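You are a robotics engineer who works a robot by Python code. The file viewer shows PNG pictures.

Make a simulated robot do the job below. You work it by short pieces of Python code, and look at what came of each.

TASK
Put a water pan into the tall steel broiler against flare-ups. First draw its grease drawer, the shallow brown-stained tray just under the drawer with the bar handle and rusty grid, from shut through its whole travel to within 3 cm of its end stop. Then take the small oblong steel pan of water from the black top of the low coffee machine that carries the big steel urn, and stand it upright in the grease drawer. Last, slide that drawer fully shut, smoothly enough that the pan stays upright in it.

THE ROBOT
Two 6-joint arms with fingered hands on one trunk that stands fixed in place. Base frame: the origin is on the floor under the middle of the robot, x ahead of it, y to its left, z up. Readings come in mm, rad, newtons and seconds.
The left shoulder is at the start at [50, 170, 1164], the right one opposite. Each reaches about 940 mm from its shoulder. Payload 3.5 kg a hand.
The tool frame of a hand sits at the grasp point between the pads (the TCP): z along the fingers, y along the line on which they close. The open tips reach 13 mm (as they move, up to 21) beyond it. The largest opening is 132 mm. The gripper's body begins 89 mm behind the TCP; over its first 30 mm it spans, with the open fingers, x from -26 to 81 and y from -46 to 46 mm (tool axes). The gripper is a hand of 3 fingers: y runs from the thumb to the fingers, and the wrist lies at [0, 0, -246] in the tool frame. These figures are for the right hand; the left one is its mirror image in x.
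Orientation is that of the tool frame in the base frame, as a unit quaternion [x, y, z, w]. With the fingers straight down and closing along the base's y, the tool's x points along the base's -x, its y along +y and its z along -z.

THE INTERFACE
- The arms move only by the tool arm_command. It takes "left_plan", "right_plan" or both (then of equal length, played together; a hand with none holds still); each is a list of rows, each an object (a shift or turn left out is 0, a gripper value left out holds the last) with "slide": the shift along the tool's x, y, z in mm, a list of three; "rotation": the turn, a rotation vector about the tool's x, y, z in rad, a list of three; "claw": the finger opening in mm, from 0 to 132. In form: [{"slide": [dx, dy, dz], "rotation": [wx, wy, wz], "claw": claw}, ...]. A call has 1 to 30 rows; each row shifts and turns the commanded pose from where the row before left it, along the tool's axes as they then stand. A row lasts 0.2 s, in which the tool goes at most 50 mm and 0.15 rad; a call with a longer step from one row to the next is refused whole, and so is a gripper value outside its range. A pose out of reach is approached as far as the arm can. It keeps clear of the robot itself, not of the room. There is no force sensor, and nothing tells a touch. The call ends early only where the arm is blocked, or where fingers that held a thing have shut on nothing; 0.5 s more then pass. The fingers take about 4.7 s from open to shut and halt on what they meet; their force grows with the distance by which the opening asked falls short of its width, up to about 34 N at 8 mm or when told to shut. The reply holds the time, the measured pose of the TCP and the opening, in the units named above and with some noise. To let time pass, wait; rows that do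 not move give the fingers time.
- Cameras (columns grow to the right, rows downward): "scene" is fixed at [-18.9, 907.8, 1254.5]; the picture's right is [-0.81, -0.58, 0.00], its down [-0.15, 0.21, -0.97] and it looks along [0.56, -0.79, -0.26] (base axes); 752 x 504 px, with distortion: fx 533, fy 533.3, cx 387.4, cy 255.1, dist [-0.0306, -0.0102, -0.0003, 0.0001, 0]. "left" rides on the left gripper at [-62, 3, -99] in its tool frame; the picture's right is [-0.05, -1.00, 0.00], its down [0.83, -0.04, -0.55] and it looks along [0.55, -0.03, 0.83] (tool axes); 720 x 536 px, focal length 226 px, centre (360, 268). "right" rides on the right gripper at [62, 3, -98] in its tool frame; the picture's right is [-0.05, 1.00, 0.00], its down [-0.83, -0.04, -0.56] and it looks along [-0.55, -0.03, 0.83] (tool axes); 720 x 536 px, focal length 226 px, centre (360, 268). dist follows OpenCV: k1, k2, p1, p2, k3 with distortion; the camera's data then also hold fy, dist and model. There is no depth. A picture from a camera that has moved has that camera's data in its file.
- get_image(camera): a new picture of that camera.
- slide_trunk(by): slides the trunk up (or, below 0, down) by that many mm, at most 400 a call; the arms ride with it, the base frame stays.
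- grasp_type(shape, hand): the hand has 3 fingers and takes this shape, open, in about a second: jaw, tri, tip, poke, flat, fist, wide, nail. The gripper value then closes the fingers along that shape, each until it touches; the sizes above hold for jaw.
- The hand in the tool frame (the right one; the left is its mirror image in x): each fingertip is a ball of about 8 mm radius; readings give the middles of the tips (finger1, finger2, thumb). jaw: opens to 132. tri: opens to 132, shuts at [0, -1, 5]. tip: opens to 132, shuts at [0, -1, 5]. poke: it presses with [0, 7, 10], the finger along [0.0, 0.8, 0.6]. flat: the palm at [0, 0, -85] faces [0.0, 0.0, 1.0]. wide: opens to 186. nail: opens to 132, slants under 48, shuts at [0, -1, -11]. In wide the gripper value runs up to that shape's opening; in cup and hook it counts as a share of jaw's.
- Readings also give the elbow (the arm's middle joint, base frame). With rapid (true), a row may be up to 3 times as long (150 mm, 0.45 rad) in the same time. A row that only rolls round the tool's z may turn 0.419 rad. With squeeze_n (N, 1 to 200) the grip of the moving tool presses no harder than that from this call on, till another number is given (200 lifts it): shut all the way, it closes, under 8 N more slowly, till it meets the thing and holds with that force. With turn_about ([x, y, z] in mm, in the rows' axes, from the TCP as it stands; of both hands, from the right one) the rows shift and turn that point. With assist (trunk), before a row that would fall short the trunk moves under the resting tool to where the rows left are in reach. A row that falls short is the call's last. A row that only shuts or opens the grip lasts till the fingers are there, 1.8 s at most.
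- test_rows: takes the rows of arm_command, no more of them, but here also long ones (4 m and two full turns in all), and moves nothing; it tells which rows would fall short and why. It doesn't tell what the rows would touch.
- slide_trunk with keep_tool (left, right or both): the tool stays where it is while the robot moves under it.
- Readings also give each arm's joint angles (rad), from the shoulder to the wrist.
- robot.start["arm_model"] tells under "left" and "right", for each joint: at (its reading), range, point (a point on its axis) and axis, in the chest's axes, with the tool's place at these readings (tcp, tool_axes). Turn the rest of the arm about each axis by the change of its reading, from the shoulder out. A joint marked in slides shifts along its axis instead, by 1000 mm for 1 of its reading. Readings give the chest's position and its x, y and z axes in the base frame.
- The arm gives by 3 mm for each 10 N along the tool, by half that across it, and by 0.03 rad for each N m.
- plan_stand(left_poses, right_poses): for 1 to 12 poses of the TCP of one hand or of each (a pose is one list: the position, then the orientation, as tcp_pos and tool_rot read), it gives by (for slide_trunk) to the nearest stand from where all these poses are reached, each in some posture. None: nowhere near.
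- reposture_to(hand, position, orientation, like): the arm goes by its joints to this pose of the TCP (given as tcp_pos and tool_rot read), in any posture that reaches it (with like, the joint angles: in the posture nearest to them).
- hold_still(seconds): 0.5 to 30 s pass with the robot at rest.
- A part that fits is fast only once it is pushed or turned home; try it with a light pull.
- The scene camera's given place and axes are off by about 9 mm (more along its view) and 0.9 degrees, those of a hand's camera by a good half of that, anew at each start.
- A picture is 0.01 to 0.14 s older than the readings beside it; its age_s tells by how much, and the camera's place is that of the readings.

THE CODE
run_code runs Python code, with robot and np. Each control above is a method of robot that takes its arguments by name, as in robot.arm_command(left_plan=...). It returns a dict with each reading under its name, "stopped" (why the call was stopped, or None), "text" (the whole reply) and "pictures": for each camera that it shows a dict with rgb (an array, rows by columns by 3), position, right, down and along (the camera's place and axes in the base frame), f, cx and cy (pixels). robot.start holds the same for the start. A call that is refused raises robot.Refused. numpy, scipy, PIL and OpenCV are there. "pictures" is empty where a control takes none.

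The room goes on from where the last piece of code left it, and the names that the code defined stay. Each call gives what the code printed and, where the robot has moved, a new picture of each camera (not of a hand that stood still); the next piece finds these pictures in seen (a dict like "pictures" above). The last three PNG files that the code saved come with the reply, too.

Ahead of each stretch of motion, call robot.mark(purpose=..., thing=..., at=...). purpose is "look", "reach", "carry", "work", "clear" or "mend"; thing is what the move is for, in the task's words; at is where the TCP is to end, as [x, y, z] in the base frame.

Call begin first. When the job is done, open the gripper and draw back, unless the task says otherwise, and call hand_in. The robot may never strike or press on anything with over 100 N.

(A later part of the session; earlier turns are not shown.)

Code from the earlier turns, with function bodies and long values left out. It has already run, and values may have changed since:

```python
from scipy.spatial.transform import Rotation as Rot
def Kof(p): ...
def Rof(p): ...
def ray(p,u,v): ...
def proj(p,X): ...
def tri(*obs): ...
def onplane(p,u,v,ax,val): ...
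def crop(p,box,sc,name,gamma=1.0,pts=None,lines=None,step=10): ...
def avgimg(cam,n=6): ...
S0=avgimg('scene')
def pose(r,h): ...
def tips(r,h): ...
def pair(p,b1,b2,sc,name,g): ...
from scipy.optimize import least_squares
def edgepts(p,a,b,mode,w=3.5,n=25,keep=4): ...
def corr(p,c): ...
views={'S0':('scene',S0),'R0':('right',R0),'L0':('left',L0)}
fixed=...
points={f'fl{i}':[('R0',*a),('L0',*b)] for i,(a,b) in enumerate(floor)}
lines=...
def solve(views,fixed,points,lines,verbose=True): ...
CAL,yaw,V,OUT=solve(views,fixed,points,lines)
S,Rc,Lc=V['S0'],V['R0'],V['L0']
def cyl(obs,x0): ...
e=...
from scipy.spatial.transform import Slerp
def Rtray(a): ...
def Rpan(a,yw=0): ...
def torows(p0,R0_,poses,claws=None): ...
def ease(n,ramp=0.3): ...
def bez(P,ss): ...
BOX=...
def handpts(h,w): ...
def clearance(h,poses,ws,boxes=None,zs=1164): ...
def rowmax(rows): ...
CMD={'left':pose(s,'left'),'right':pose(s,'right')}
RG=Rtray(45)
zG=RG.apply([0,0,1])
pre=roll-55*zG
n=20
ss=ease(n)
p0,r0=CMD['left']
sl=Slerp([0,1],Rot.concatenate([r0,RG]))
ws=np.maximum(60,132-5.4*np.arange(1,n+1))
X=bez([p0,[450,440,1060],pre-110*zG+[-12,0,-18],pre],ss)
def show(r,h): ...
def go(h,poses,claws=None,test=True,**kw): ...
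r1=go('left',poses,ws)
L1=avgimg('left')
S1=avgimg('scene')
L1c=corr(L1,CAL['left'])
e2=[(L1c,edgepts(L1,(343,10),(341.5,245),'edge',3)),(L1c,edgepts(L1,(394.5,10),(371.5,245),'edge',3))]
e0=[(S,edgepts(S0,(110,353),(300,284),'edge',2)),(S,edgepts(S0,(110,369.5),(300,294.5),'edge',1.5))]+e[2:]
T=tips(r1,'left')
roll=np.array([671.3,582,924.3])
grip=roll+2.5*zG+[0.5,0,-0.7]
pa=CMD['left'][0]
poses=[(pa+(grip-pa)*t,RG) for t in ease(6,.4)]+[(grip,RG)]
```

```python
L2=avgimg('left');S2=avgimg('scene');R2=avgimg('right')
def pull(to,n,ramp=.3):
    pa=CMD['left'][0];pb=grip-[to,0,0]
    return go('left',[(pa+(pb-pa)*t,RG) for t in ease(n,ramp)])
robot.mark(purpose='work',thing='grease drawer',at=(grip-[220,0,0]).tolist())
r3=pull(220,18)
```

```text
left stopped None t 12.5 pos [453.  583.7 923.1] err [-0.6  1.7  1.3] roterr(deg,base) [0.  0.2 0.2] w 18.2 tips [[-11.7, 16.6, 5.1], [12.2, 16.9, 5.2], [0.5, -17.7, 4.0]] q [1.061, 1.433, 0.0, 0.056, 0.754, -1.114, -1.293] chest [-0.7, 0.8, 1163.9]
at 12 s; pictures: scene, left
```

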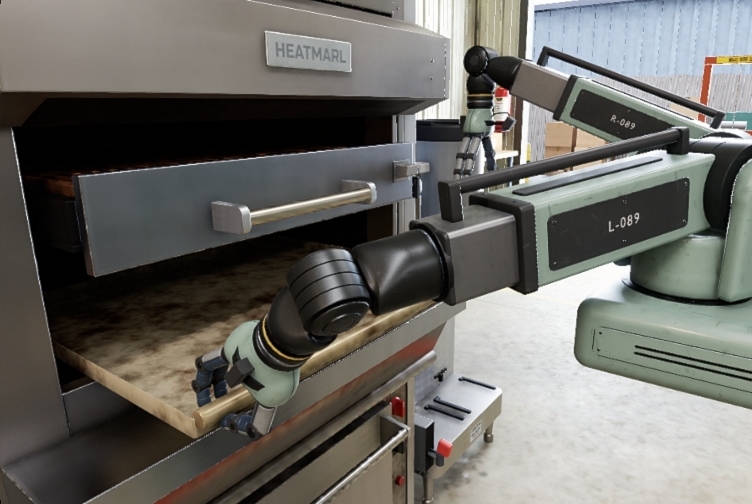

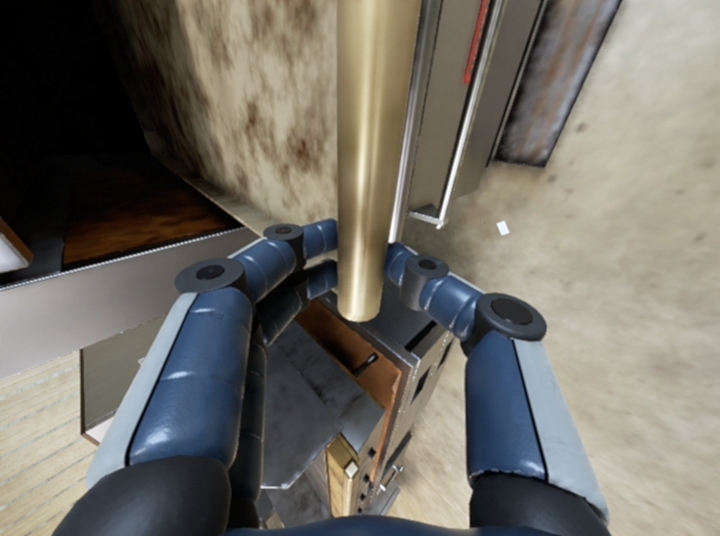

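```python
robot.mark(purpose='work',thing='grease drawer',at=(grip-[345,0,0]).tolist())
for d in (245,270,295,320,345):
    r4=pull(d,2,.1)
    p,R=pose(r4,'left');lag=p[0]-CMD['left'][0][0]
    if r4['stopped'] or lag>1.2 or abs(r4['left_width']-18.2)>1.5 or (R*RG.inv()).magnitude()>0.016: print('resistance at',d);break
```

```text
left stopped None t 13.3 pos [429.7 583.1 923.1] err [1.1 1.1 1.3] roterr(deg,base) [0.  0.2 0.2] w 18.2 tips [[-11.7, 16.6, 5.1], [12.2, 16.9, 5.2], [0.5, -17.7, 4.0]] q [1.107, 1.429, 0.0, 0.044, 0.763, -1.141, -1.33] chest [-0.6, 1.1, 1163.9]
left stopped None t 14.3 pos [403.8 582.3 923.7] err [0.2 0.3 1.9] roterr(deg,base) [-0.   0.1  0.1] w 18.5 tips [[-11.7, 16.6, 5.1], [12.2, 16.9, 5.2], [0.5, -17.7, 4.0]] q [1.159, 1.426, 0.0, 0.033, 0.773, -1.175, -1.374] chest [-0.7, 0.8, 1163.9]
left stopped None t 15.2 pos [378.2 583.5 921.8] err [-0.4  1.5 -0. ] roterr(deg,base) [0.1 0.1 0.3] w 18.5 tips [[-11.7, 16.6, 5.1], [12.2, 16.9, 5.2], [0.5, -17.7, 4.0]] q [1.211, 1.422, 0.0, 0.024, 0.782, -1.206, -1.415] chest [-0.8, 1.2, 1163.9]
left stopped None t 16.2 pos [352.9 583.5 922.1] err [-0.7  1.5  0.3] roterr(deg,base) [0.1 0.1 0.3] w 18.5 tips [[-11.7, 16.6, 5.1], [12.2, 16.9, 5.2], [0.5, -17.7, 4.0]] q [1.265, 1.419, 0.0, 0.016, 0.789, -1.243, -1.459] chest [-0.9, 0.8, 1163.9]
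left stopped None t 17.1 pos [329.7 582.9 922.6] err [1.1 0.9 0.8] roterr(deg,base) [0.1 0.2 0.3] w 18.5 tips [[-11.7, 16.6, 5.1], [12.2, 16.9, 5.2], [0.5, -17.7, 4.0]] q [1.318, 1.417, 0.0, 0.009, 0.792, -1.279, -1.497] chest [-0.8, 1.0, 1163.9]
at 17 s; pictures: scene, left
```

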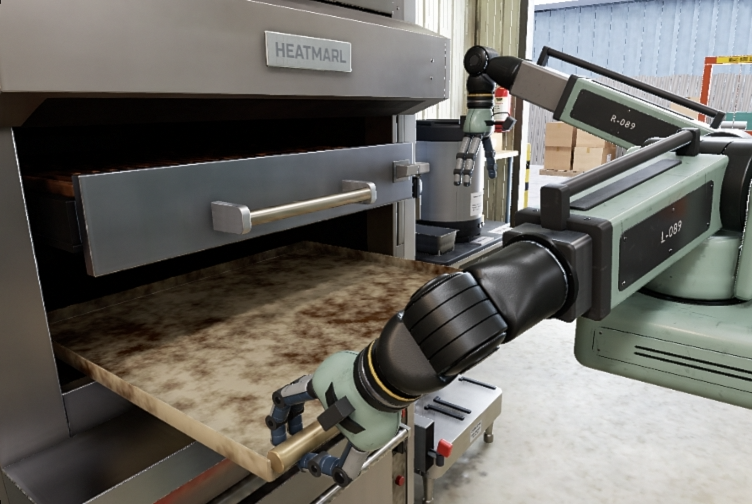

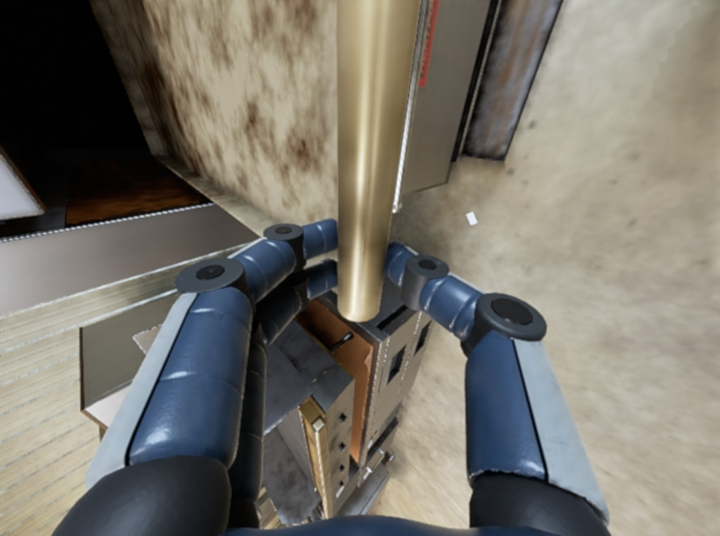

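```python
robot.mark(purpose='work',thing='grease drawer',at=(grip-[395,0,0]).tolist())
for d in (370,395):
    r4=pull(d,2,.1)
    p,R=pose(r4,'left');lag=p[0]-CMD['left'][0][0]
    if r4['stopped'] or lag>2 or abs(r4['left_width']-18.4)>1.5 or (R*RG.inv()).magnitude()>0.016: print('resistance at',d);break
```

```text
left stopped None t 18.0 pos [305.2 583.2 922.4] err [1.6 1.2 0.6] roterr(deg,base) [0.2 0.2 0.2] w 18.5 tips [[-11.7, 16.6, 5.1], [12.2, 16.9, 5.2], [0.5, -17.7, 4.0]] q [1.375, 1.415, 0.0, 0.005, 0.794, -1.319, -1.541] chest [-0.9, 1.0, 1163.9]
left stopped None t 19.0 pos [287.9 582.6 922.4] err [9.3 0.6 0.6] roterr(deg,base) [-0.4 -0.3 -0.4] w 16.9 tips [[-12.3, 21.2, 6.7], [12.1, 21.2, 6.2], [-0.5, -14.4, 3.0]] q [1.424, 1.41, 0.0, 0.005, 0.805, -1.365, -1.585] chest [1.5, 1.0, 1163.8]
resistance at 395
at 19 s; pictures: scene, left
```

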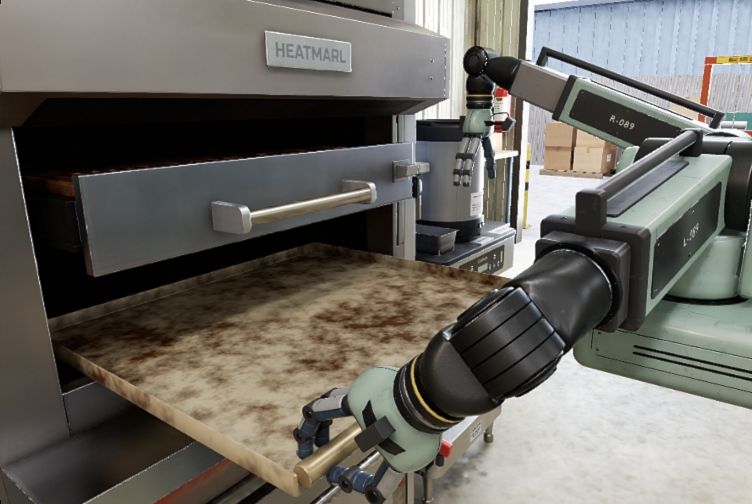

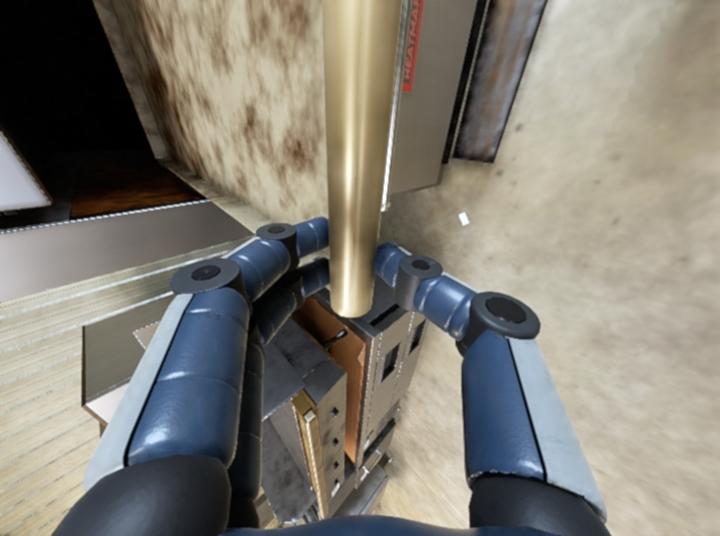

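```python
R3=avgimg('right');S3=avgimg('scene');L3=avgimg('left');R3c=corr(R3,CAL['right'])
print('roll end now',onplane(S,301,476,2,924.3))
# urn: upright cylinder
sil=[(S,482.5,150),(S,482,205),(Rc,110,321),(Rc,70,357),(Rc,20,402)]
ring=[(S,420,219.7),(S,440,221.3),(S,460,221.2),(S,475,219),(Rc,125,314),(Rc,145,311),(Rc,165,313),(Rc,180,317)]
def f(x):
    r=[]
    for p,u,v in sil:
        o,d=ray(p,u,v);n=np.cross(d,[0,0,1]);n/=np.linalg.norm(n);r.append(abs((np.r_[x[:2],0]-o)@n)-x[2])
    th=np.linspace(0,2*np.pi,3000);C=np.c_[x[0]+x[2]*np.cos(th),x[1]+x[2]*np.sin(th),np.full_like(th,x[3])]
    for p,u,v in ring:
        X=onplane(p,u,v,2,x[3]);r.append((np.linalg.norm(X[:2]-x[:2])-x[2])*abs(ray(p,u,v)[1][2]))
    return r
so=least_squares(f,[830,-600,120,910]);print('urn',so.x,so.fun)
for y in (-120,-150,-450,-480,-510): print(y,onplane(S,423,168,1,y),onplane(S,417,210,1,y),onplane(S,440,120,1,y))
crop(S3,(385,105,505,270),7,'a.png',0.7)
crop(R3,(0,0,720,536),2,'b.png',0.7,step=40)
```

```text
roll end now [291.9 615.  924.3]
urn [ 842.2 -593.1  119.6  915.6] [-4.   1.1  4.3  0.7 -2.6  0.3 -0.8 -0.1  0.   0.5  0.6  0.4 -0.2]
-120 [ 627.2 -120.  1121.2] [ 642.4 -120.  1023.6] [ 585.  -120.  1226.8]
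-150 [ 646.2 -150.  1117.4] [ 661.8 -150.  1016.9] [ 602.8 -150.  1226. ]
-450 [ 835.9 -450.  1079.3] [ 856.1 -450.   950.3] [ 780.2 -450.  1218.8]
-480 [ 854.9 -480.  1075.5] [ 875.5 -480.   943.6] [ 798.  -480.  1218.1]
-510 [ 873.9 -510.  1071.7] [ 894.9 -510.   936.9] [ 815.7 -510.  1217.4]
at 19 s; pictures: a.png, b.png
```

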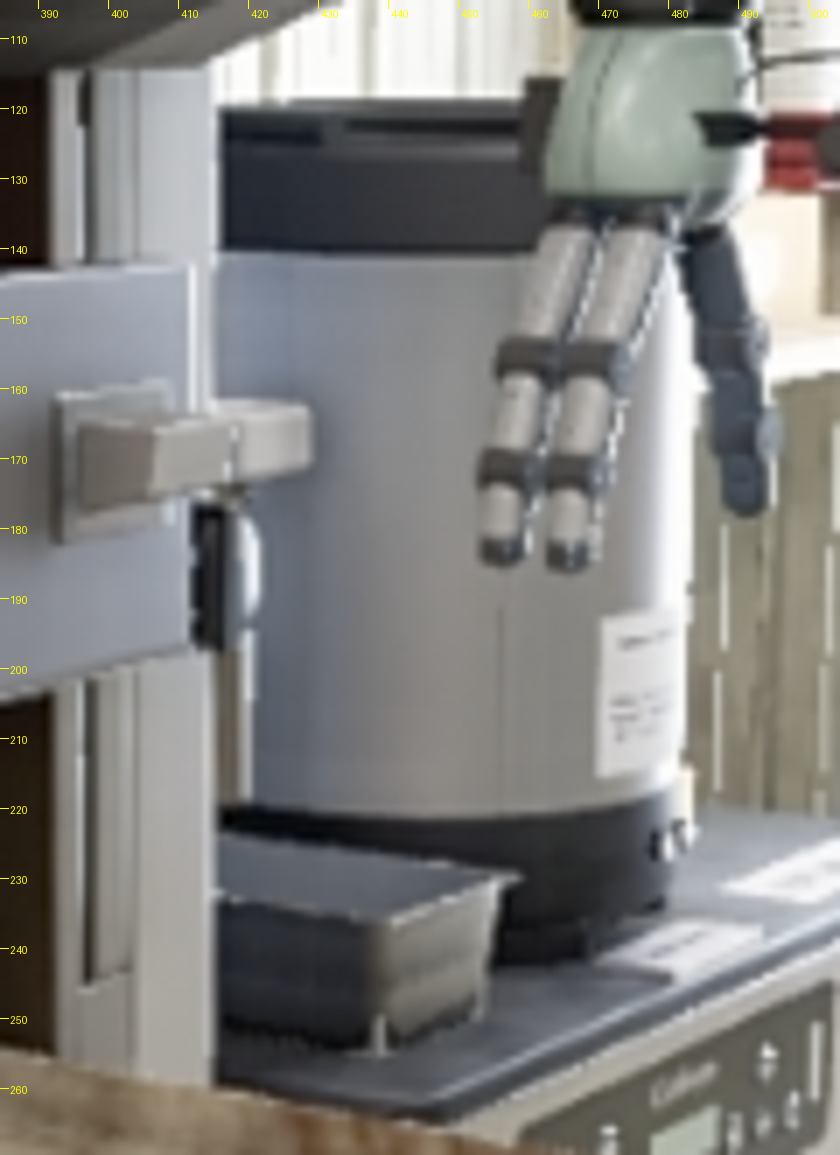

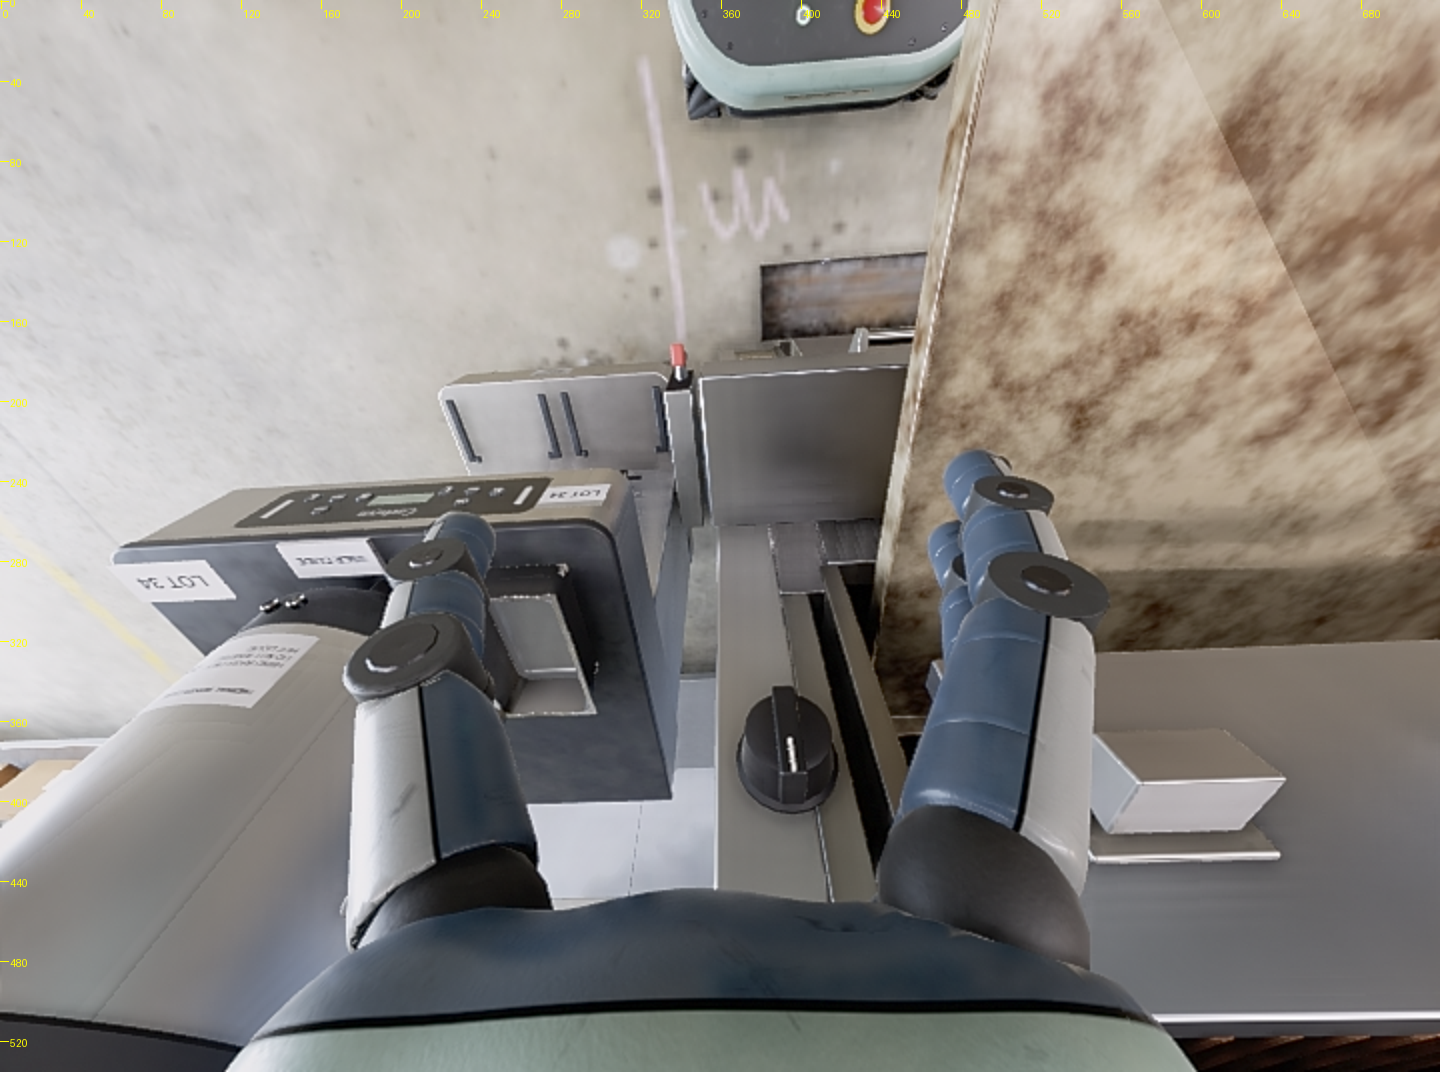

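```python
BOX['lever']=([585,-125,990],[700,-10,1145]);BOX['tray']=([280,-66,895],[890,620,936])
def urnclear(h,poses,w,U=(842,-593,120)):
    o=[]
    for p,R in poses:
        H=handpts(h,w);X=p+R.apply(H[:,:3]);o.append((np.linalg.norm(X[:,:2]-U[:2],axis=1)-H[:,3]-U[2]).min())
    return np.array(o)
def go2(lp,rp,lc=None,rc=None,**kw):
    lr=torows(*CMD['left'],lp,lc);rr=torows(*CMD['right'],rp,rc)
    t=robot.test_rows(left_plan=lr,right_plan=rr)['text']
    if 'would fall short' in t: print(t);raise Exception('short')
    r=robot.arm_command(left_plan=lr,right_plan=rr,**kw)
    CMD['left']=(np.array(lp[-1][0],float),lp[-1][1]);CMD['right']=(np.array(rp[-1][0],float),rp[-1][1]);show(r,'left');show(r,'right');return r
RP=Rpan(62);zP=RP.apply([0,0,1]);gp=np.array([792,-393,895.]);preP=gp-85*zP
n=14;ss=ease(n);p0,r0=CMD['right']
X=bez([p0,[600,-330,1085],preP-70*zP,preP],ss);sl=Slerp([0,1],Rot.concatenate([r0,RP]))
rp=[(x,sl(t)) for x,t in zip(X,np.clip(ss,0,1))]
clearance('right',rp,132);uc=urnclear('right',rp,128);print(uc)
pa=CMD['left'][0];pb=grip-[380,0,0]
lp=[(pa+(pb-pa)*min(1,(i+1)/3),RG) for i in range(n)]
assert uc.min()>15
robot.mark(purpose='reach',thing='steel pan of water',at=gp.tolist())
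r5=go2(lp,rp,None,124)
```

```text
{'colR': (62, 6), 'block': (62, 0), 'knob': (51, 5), 'hood': (50, 3), 'lever': (26, 2)} r 511 628 pitch 66 111
[319.  303.5 279.9 250.8 219.6 188.5 157.7 127.6  98.6  71.3  47.8  32.   24.6  22.8]
left stopped None t 22.3 pos [292.2 583.6 922.4] err [-1.4  1.6  0.6] roterr(deg,base) [-0.3  0.2 -0.4] w 17.9 tips [[-12.2, 19.0, 5.9], [12.4, 19.5, 5.1], [-1.0, -15.0, 3.3]] q [1.405, 1.415, 0.0, 0.005, 0.794, -1.351, -1.564] chest [-0.2, -0.7, 1163.3]
right stopped None t 22.3 pos [ 750.4 -393.3  969.3] err [-1.7 -0.3 -0.8] roterr(deg,base) [ 0.1 -0.1  0. ] w 124.1 tips [[11.4, 69.6, 6.3], [-11.8, 70.2, 6.0], [0.0, -70.9, 3.4]] q [0.367, 1.607, 0.0, 0.208, 0.187, -1.154, -1.974] chest [-0.2, -0.7, 1163.3]
at 22 s; pictures: scene, right, left
```

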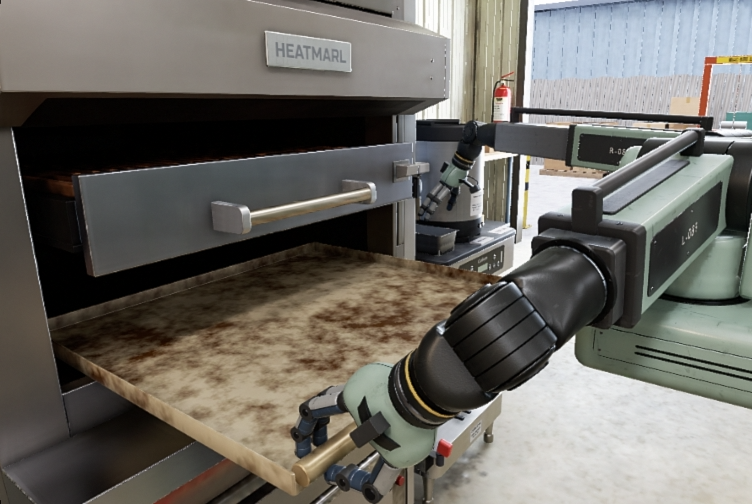

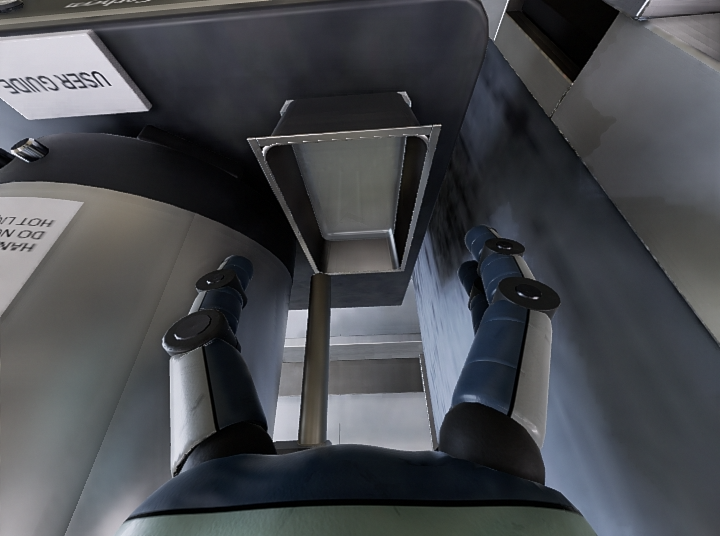

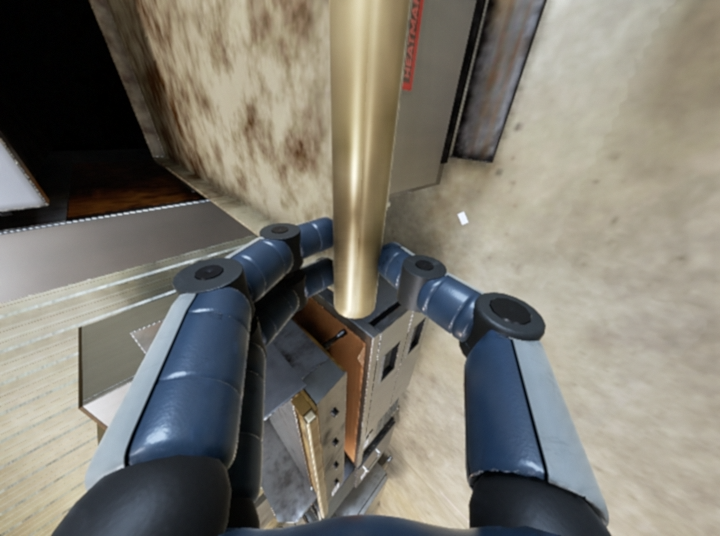

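```python
R4=avgimg('right');S4=avgimg('scene');R4c=corr(R4,CAL['right'])
T=tips(r5,'right')
crop(R4,(230,75,460,300),6,'a.png',0.55,pts=proj(R4c,T))
crop(R4,(200,220,420,480),5,'b.png',0.55,pts=proj(R4c,T))
crop(S4,(395,140,495,265),9,'c.png',0.7,pts=proj(S,T))
```

```text
at 22 s; pictures: a.png, b.png, c.png
```

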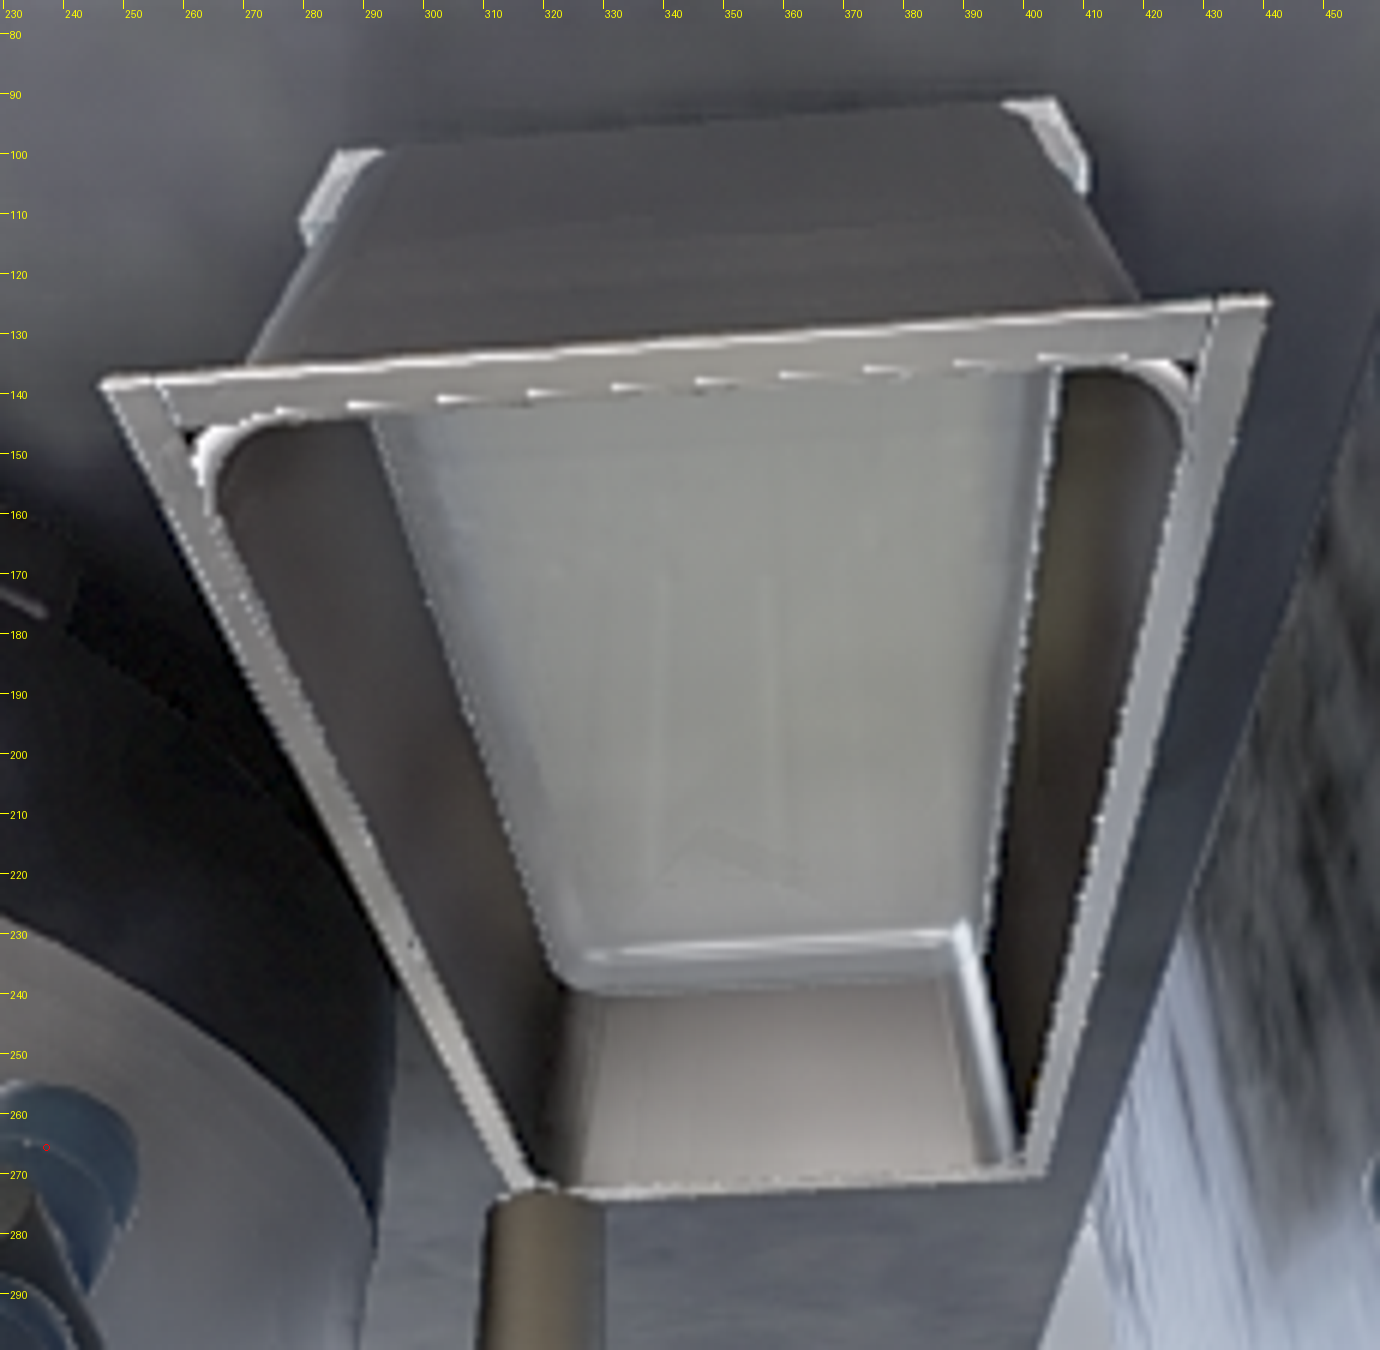

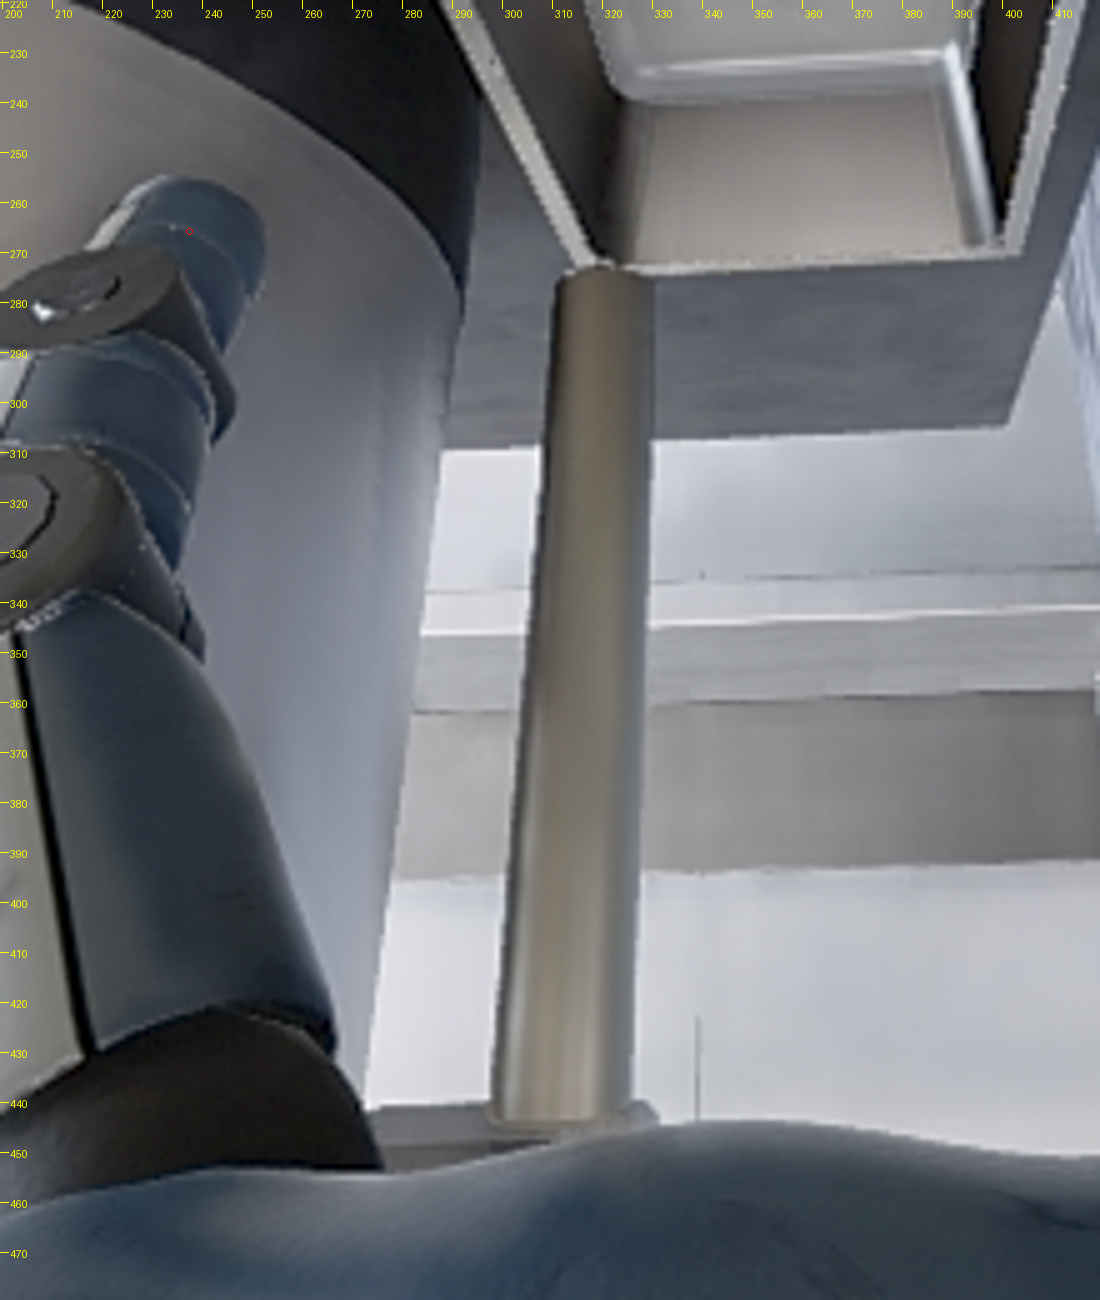

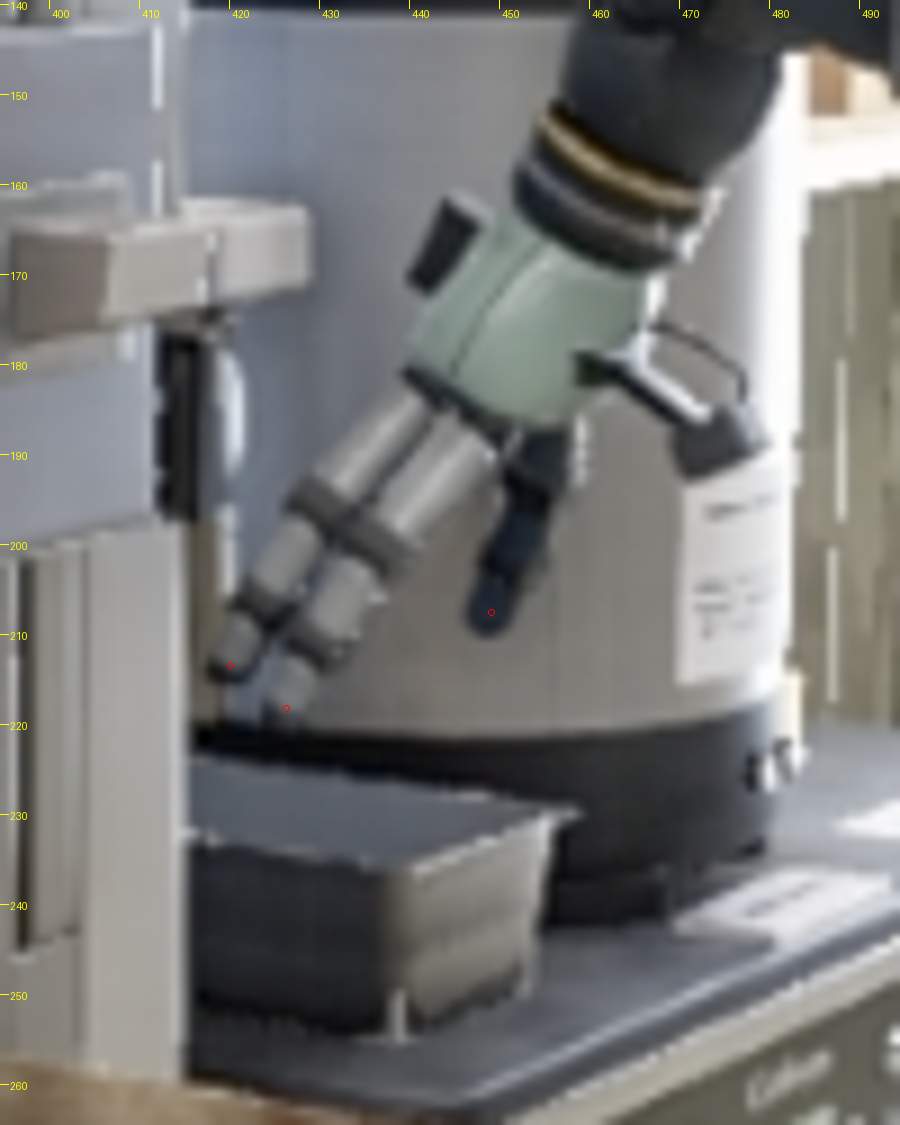

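```python
views['R4']=('right',R4);views['L1']=('left',L1)
points['pan']=[('S0',440,236.3),('R0',278.7,297.7),('R4',441.3,124.3)]
points['panNR']=[('S0',459.3,229.7),('R4',246,138.3)]
points['panFL']=[('R0',298,356.5),('R4',403.3,270.8)]
points['panBL']=[('S0',439,255.3),('R0',283,281.5),('R4',405.5,90.5)]
points['cofFL']=[('R0',335.7,399),('R4',401.2,304.5)]
points['guide']=[('S0',480.3,243.3),('R0',184.3,268.3),('R4',92,29.5)]
CAL2,yaw2,V2,OUT2=solve(views,fixed,points,lines)
for c in CAL2:print(c,CAL2[c][:3],np.degrees(CAL2[c][3:]).round(2).tolist())
S_,R4_=V2['S0'],V2['R4']
print('rod bottom',tri((S_,416.5,218.3),(R4_,320.2,276.5)),'rod top',tri((S_,416.5,174),(R4_,312,441)))
z=OUT2['pan'][2]
print([onplane(R4_,u,v,2,z) for u,v in [(441.3,124.3),(246,138.3),(403.3,270.8),(314.5,274.8)]])
print('inner',[onplane(R4_,u,v,2,z) for u,v in [(429.5,134),(259.5,145.5)]])
```

```text
fix S0 [-0.1  0.1]; fix S0 [0.3 0.2]; fix S0 [0.4 0. ]; fix S0 [ 0.  -0.4]; fix S0 [-0.3 -0.4]; fix S0 [-0.  -0.5]; fix R0 [-0.3 -0.8]; fix R0 [0.2 0.3]; fix R0 [ 0.8 -0.4]; fix L0 [-0.1 -1.8]; fix L0 [0.2 1.1]; fix L0 [-0.3  0.1]; fl0 [ 521.5 -101.1    0.3] [-0.5 -0.  -0.5 -0.1]
fl1 [514.3 630.4   0.3] [-0.4 -0.4 -0.4 -0.3]
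fl2 [ 324.1 -133.8   -0.2] [0.2 0.  0.3 0.1]
fl3 [ 378.6 -323.1   -0.1] [0.2 0.  0.2 0.1]
fl4 [ 464.9 -338.4   -0. ] [-0.   0.1 -0.   0.1]
fl5 [459.6  75.2  -0. ] [ 0.1 -0.1  0.1 -0.1]
fl6 [474.9 513.4  -0.1] [0.1 0.2 0.1 0.2]
fl7 [481.9 654.4  -0.1] [0.1 0.1 0.1 0.1]
fl8 [354.2  57.   -0.1] [ 0.1 -0.1  0.2 -0.2]
shelf [ 553.6 -205.3  826.1] [-0.4 -0.  -0.1 -0.4  0.1 -0.1]
edge [ 699.1 -200.2  826.3] [0. 0. 0. 0.]
roll [673.9 -58.2 922.6] [0.3 0.2 0.1 0.2]
pan [ 710.3 -342.1  908. ] [-0.1  0.1 -0.2 -0.6  0.1  0.1]
c1 [ 702.3 -149.3  928.9] [-0.1 -0.1 -0.  -0.1]
c3 [ 701.2 -148.9  825.2] [-0.1 -0.1 -0.  -0.1]
c4 [ 699.5 -101.1  826. ] [-0.3 -0.2 -0.1 -0.3]
light [204.1 -53.  261.5] [-0.   0.1 -0.   0.1]
blk [ 602.7  -17.7 1136.6] [0.2 0.4 0.  0.1]
panNR [ 710.9 -451.   907.3] [-0.6 -0.2 -0.  -0.1]
panFL [ 880.3 -343.3  910. ] [-0.1  0.2  0.  -0.1]
panBL [ 719.6 -353.5  849.6] [-0.3 -0.  -0.1  0.   0.  -0. ]
cofFL [1197.2 -304.8  846.2] [-0.1  0.2  0.1 -0.2]
guide [ 677.4 -534.2  851.8] [ 0.8  0.4  0.3  0.8 -0.  -0. ]
shelf [553.4 200.  823.8] [-0.   0.   0.   0.1 -0.1 -0.1 -0.1 -0.  -0.   0.   0.1  0.1]
dtop [ 674.2  200.  1175.3] [-0.2  0.   0.1  0.1  0.1  0.  -0.  -0.1]
dbot [ 637.7  200.  1055.6] [-0.2  0.   0.1  0.1  0.1  0.  -0.  -0.1]
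hood [ 650.   200.  1275.5] [-0.   0.1  0.1 -0.3]
vr [ 698.8 -198.2 1000. ] [ 0.1  0.  -0.  -0.1 -0.1  0.  -0.1 -0.   0.   0.1]
vl [ 650.  675. 1000.] [-0.  0.  0. -0.]
scene [4.1 2.9 0.6] [-0.22, -0.73, 0.21]
right [  4.6  -1.5 -15.9] [-0.25, -0.37, 0.17]
left [-0.8 -0.9  6. ] [-0.22, 0.19, 0.08]
rod bottom (array([ 849.8, -436.7,  927.5]), [0.3, 0.3]) rod top (array([ 847.4, -433.3, 1065.3]), [2.9, 2.9])
[array([ 710.2, -342.2,  908. ]), array([ 710.5, -450.6,  908. ]), array([ 884.6, -342.7,  908. ]), array([ 884.4, -452.2,  908. ])]
inner [array([ 715.1, -347.5,  908. ]), array([ 715.2, -445. ,  908. ])]
at 22 s; pictures: none, as the robot has not moved
```

```python
sil=[(S_,482.5,150),(S_,482,205),(V2['R0'],110,321),(V2['R0'],70,357),(V2['R0'],20,402),(R4_,288,310),(R4_,282,362),(R4_,272.5,440)]
ring=[(S_,420,219.7),(S_,440,221.3),(S_,460,221.2),(V2['R0'],145,311),(V2['R0'],180,317),(R4_,230,227.5),(R4_,270,250.5),(R4_,100,188),(R4_,160,201)]
so=least_squares(f,[830,-600,120,910]);print('urn',so.x,so.fun);U=so.x[:3]
BOX['rod']=([837,-449,925],[862,-424,1070]);BOX['rodtop']=([830,-480,1060],[868,-418,1098])
gp=np.array([795.3,-396,894.5]);pa=CMD['right'][0]
rp=[(pa+(gp-pa)*t,RP) for t in ease(8,.4)]
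uc=urnclear('right',rp,124,U);print(uc);clearance('right',rp,124)
if uc.min()>0:
    r6=go('right',rp,124)
```

```text
urn [ 847.  -595.7  122.1  915.3] [-3.8  1.3  4.1  0.6 -2.7 -0.6  0.1  0.5  0.1 -0.7  0.2  1.   0.2 -0.4 -0.  -0.   0.1]
[26.3 23.2 19.1 15.  11.2  7.9  5.7  4.9]
{'coffee': (20, 7), 'rod': (43, 5), 'rodtop': (76, 7)} r 630 671 pitch 59 66
right stopped None t 24.5 pos [ 795.2 -397.3  894.1] err [-0.1 -1.3 -0.4] roterr(deg,base) [ 0.1 -0.1  0. ] w 124.1 tips [[11.4, 69.6, 6.3], [-11.8, 70.2, 6.0], [0.0, -70.9, 3.4]] q [0.347, 1.492, 0.0, 0.251, 0.19, -1.037, -1.977] chest [-0.1, -0.7, 1163.3]
at 24 s; pictures: scene, right
```

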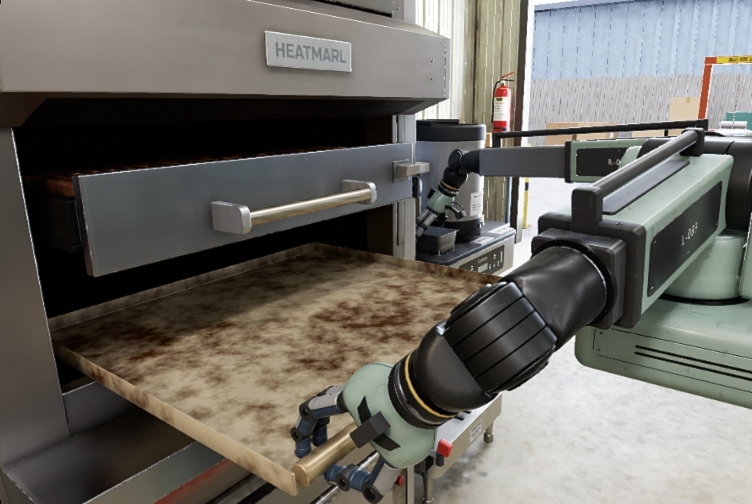

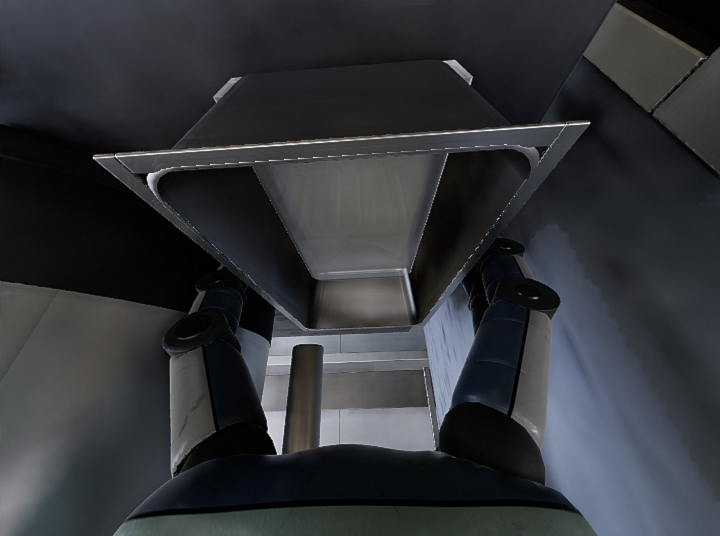

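```python
R5=avgimg('right');R5c=corr(R5,CAL2['right'])
PAN=np.array([[710.3,-342.2,908],[710.5,-450.8,908],[884.4,-451.5,908],[884.5,-342.7,908]])
print(proj(R5c,PAN));print('rod',tri((S_,416.5,218.3),(R4_,320.2,276.5),(R5c,308,346.5)))
r7=go('right',[(gp,RP)],0,squeeze_n=28)
R6=avgimg('right');R6c=corr(R6,CAL2['right'])
crop(R6,(60,40,620,440),2,'a.png',0.55,pts=proj(R6c,PAN),step=20)
```

```text
[[575.8 127.3]
 [ 93.1 159.9]
 [301.  330.2]
 [421.5 325.6]]
rod (array([ 849. , -435.4,  928.1]), [0.5, 1.1, 1.1])
right stopped None t 26.7 pos [ 795.1 -397.7  893.7] err [-0.2 -1.7 -0.8] roterr(deg,base) [ 0.2 -0.   0.2] w 92.0 tips [[10.9, 52.8, 6.4], [-11.2, 54.9, 5.0], [-0.1, -52.3, 4.3]] q [0.349, 1.491, 0.0, 0.251, 0.194, -1.037, -1.981] chest [-0.1, -0.7, 1163.3]
at 27 s; pictures: scene, right, a.png
```

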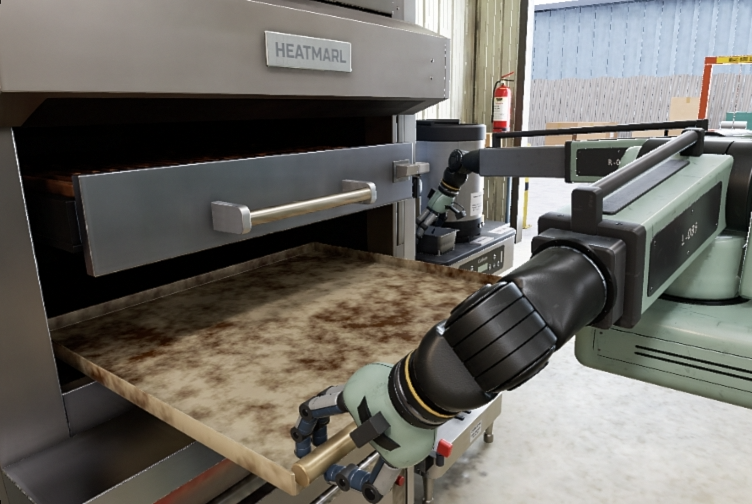

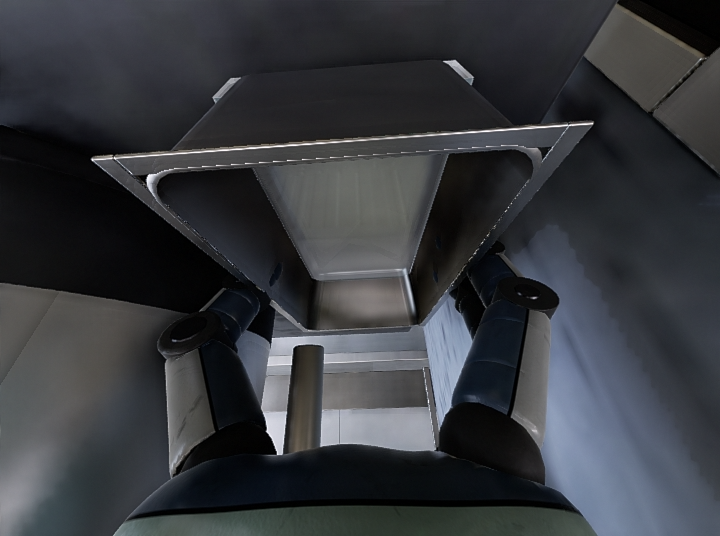

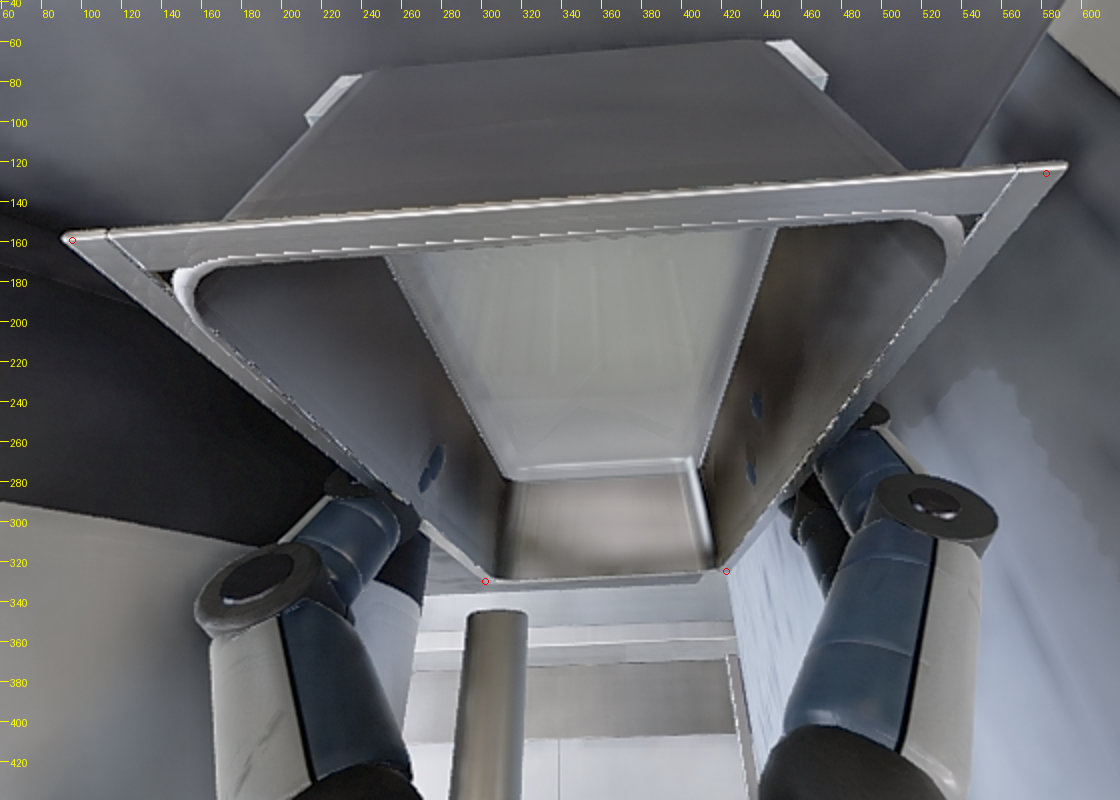

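```python
place=np.array([480,200,947.])
robot.mark(purpose='carry',thing='steel pan of water',at=place.tolist())
offs=[(0,0,3),(-1,0,7),(-5,1,9.5),(-13,3,10),(-25,6,10),(-39,9,10.5),(-53,12,11.5),(-65,14,14),(-73,15.5,17),(-76,16,18)]
r8=go('right',[(gp+np.array(o),RP) for o in offs])
R7=avgimg('right')
print('knob',[onplane(Rc,u,v,0,698.5) for u,v in [(368,380),(419,380),(395,406)]],tri((S,421,192),(Rc,391,343)))
print('block',[onplane(Rc,u,v,0,602.7) for u,v in [(640,389.5),(568,392),(546,367),(610,365)]])
crop(np.dstack([R6['rgb'].mean(2),R7['rgb'].mean(2),R7['rgb'].mean(2)]),(60,40,620,440),2,'a.png',0.55,step=20)
```

```text
right stopped None t 29.1 pos [ 719.5 -381.   911.6] err [ 0.2 -1.  -0.9] roterr(deg,base) [ 0.2 -0.1  0.1] w 91.5 tips [[10.9, 52.8, 6.4], [-11.2, 54.9, 5.0], [-0.1, -52.3, 4.3]] q [0.365, 1.511, 0.0, 0.173, 0.197, -1.058, -1.993] chest [0.1, -0.7, 1163.3]
knob [array([ 698.5, -187.3, 1070.2]), array([ 698.5, -131. , 1071.9]), array([ 698.5, -160.7, 1098.2])] (array([ 655.9, -160.2, 1057.4]), [2.3, 2.3])
block [array([ 602.7,  -18. , 1136.4]), array([ 602.7,  -61.1, 1136.7]), array([ 602.7,  -63.2, 1119.7]), array([ 602.7,  -21.1, 1119.8])]
at 29 s; pictures: scene, right, a.png
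```

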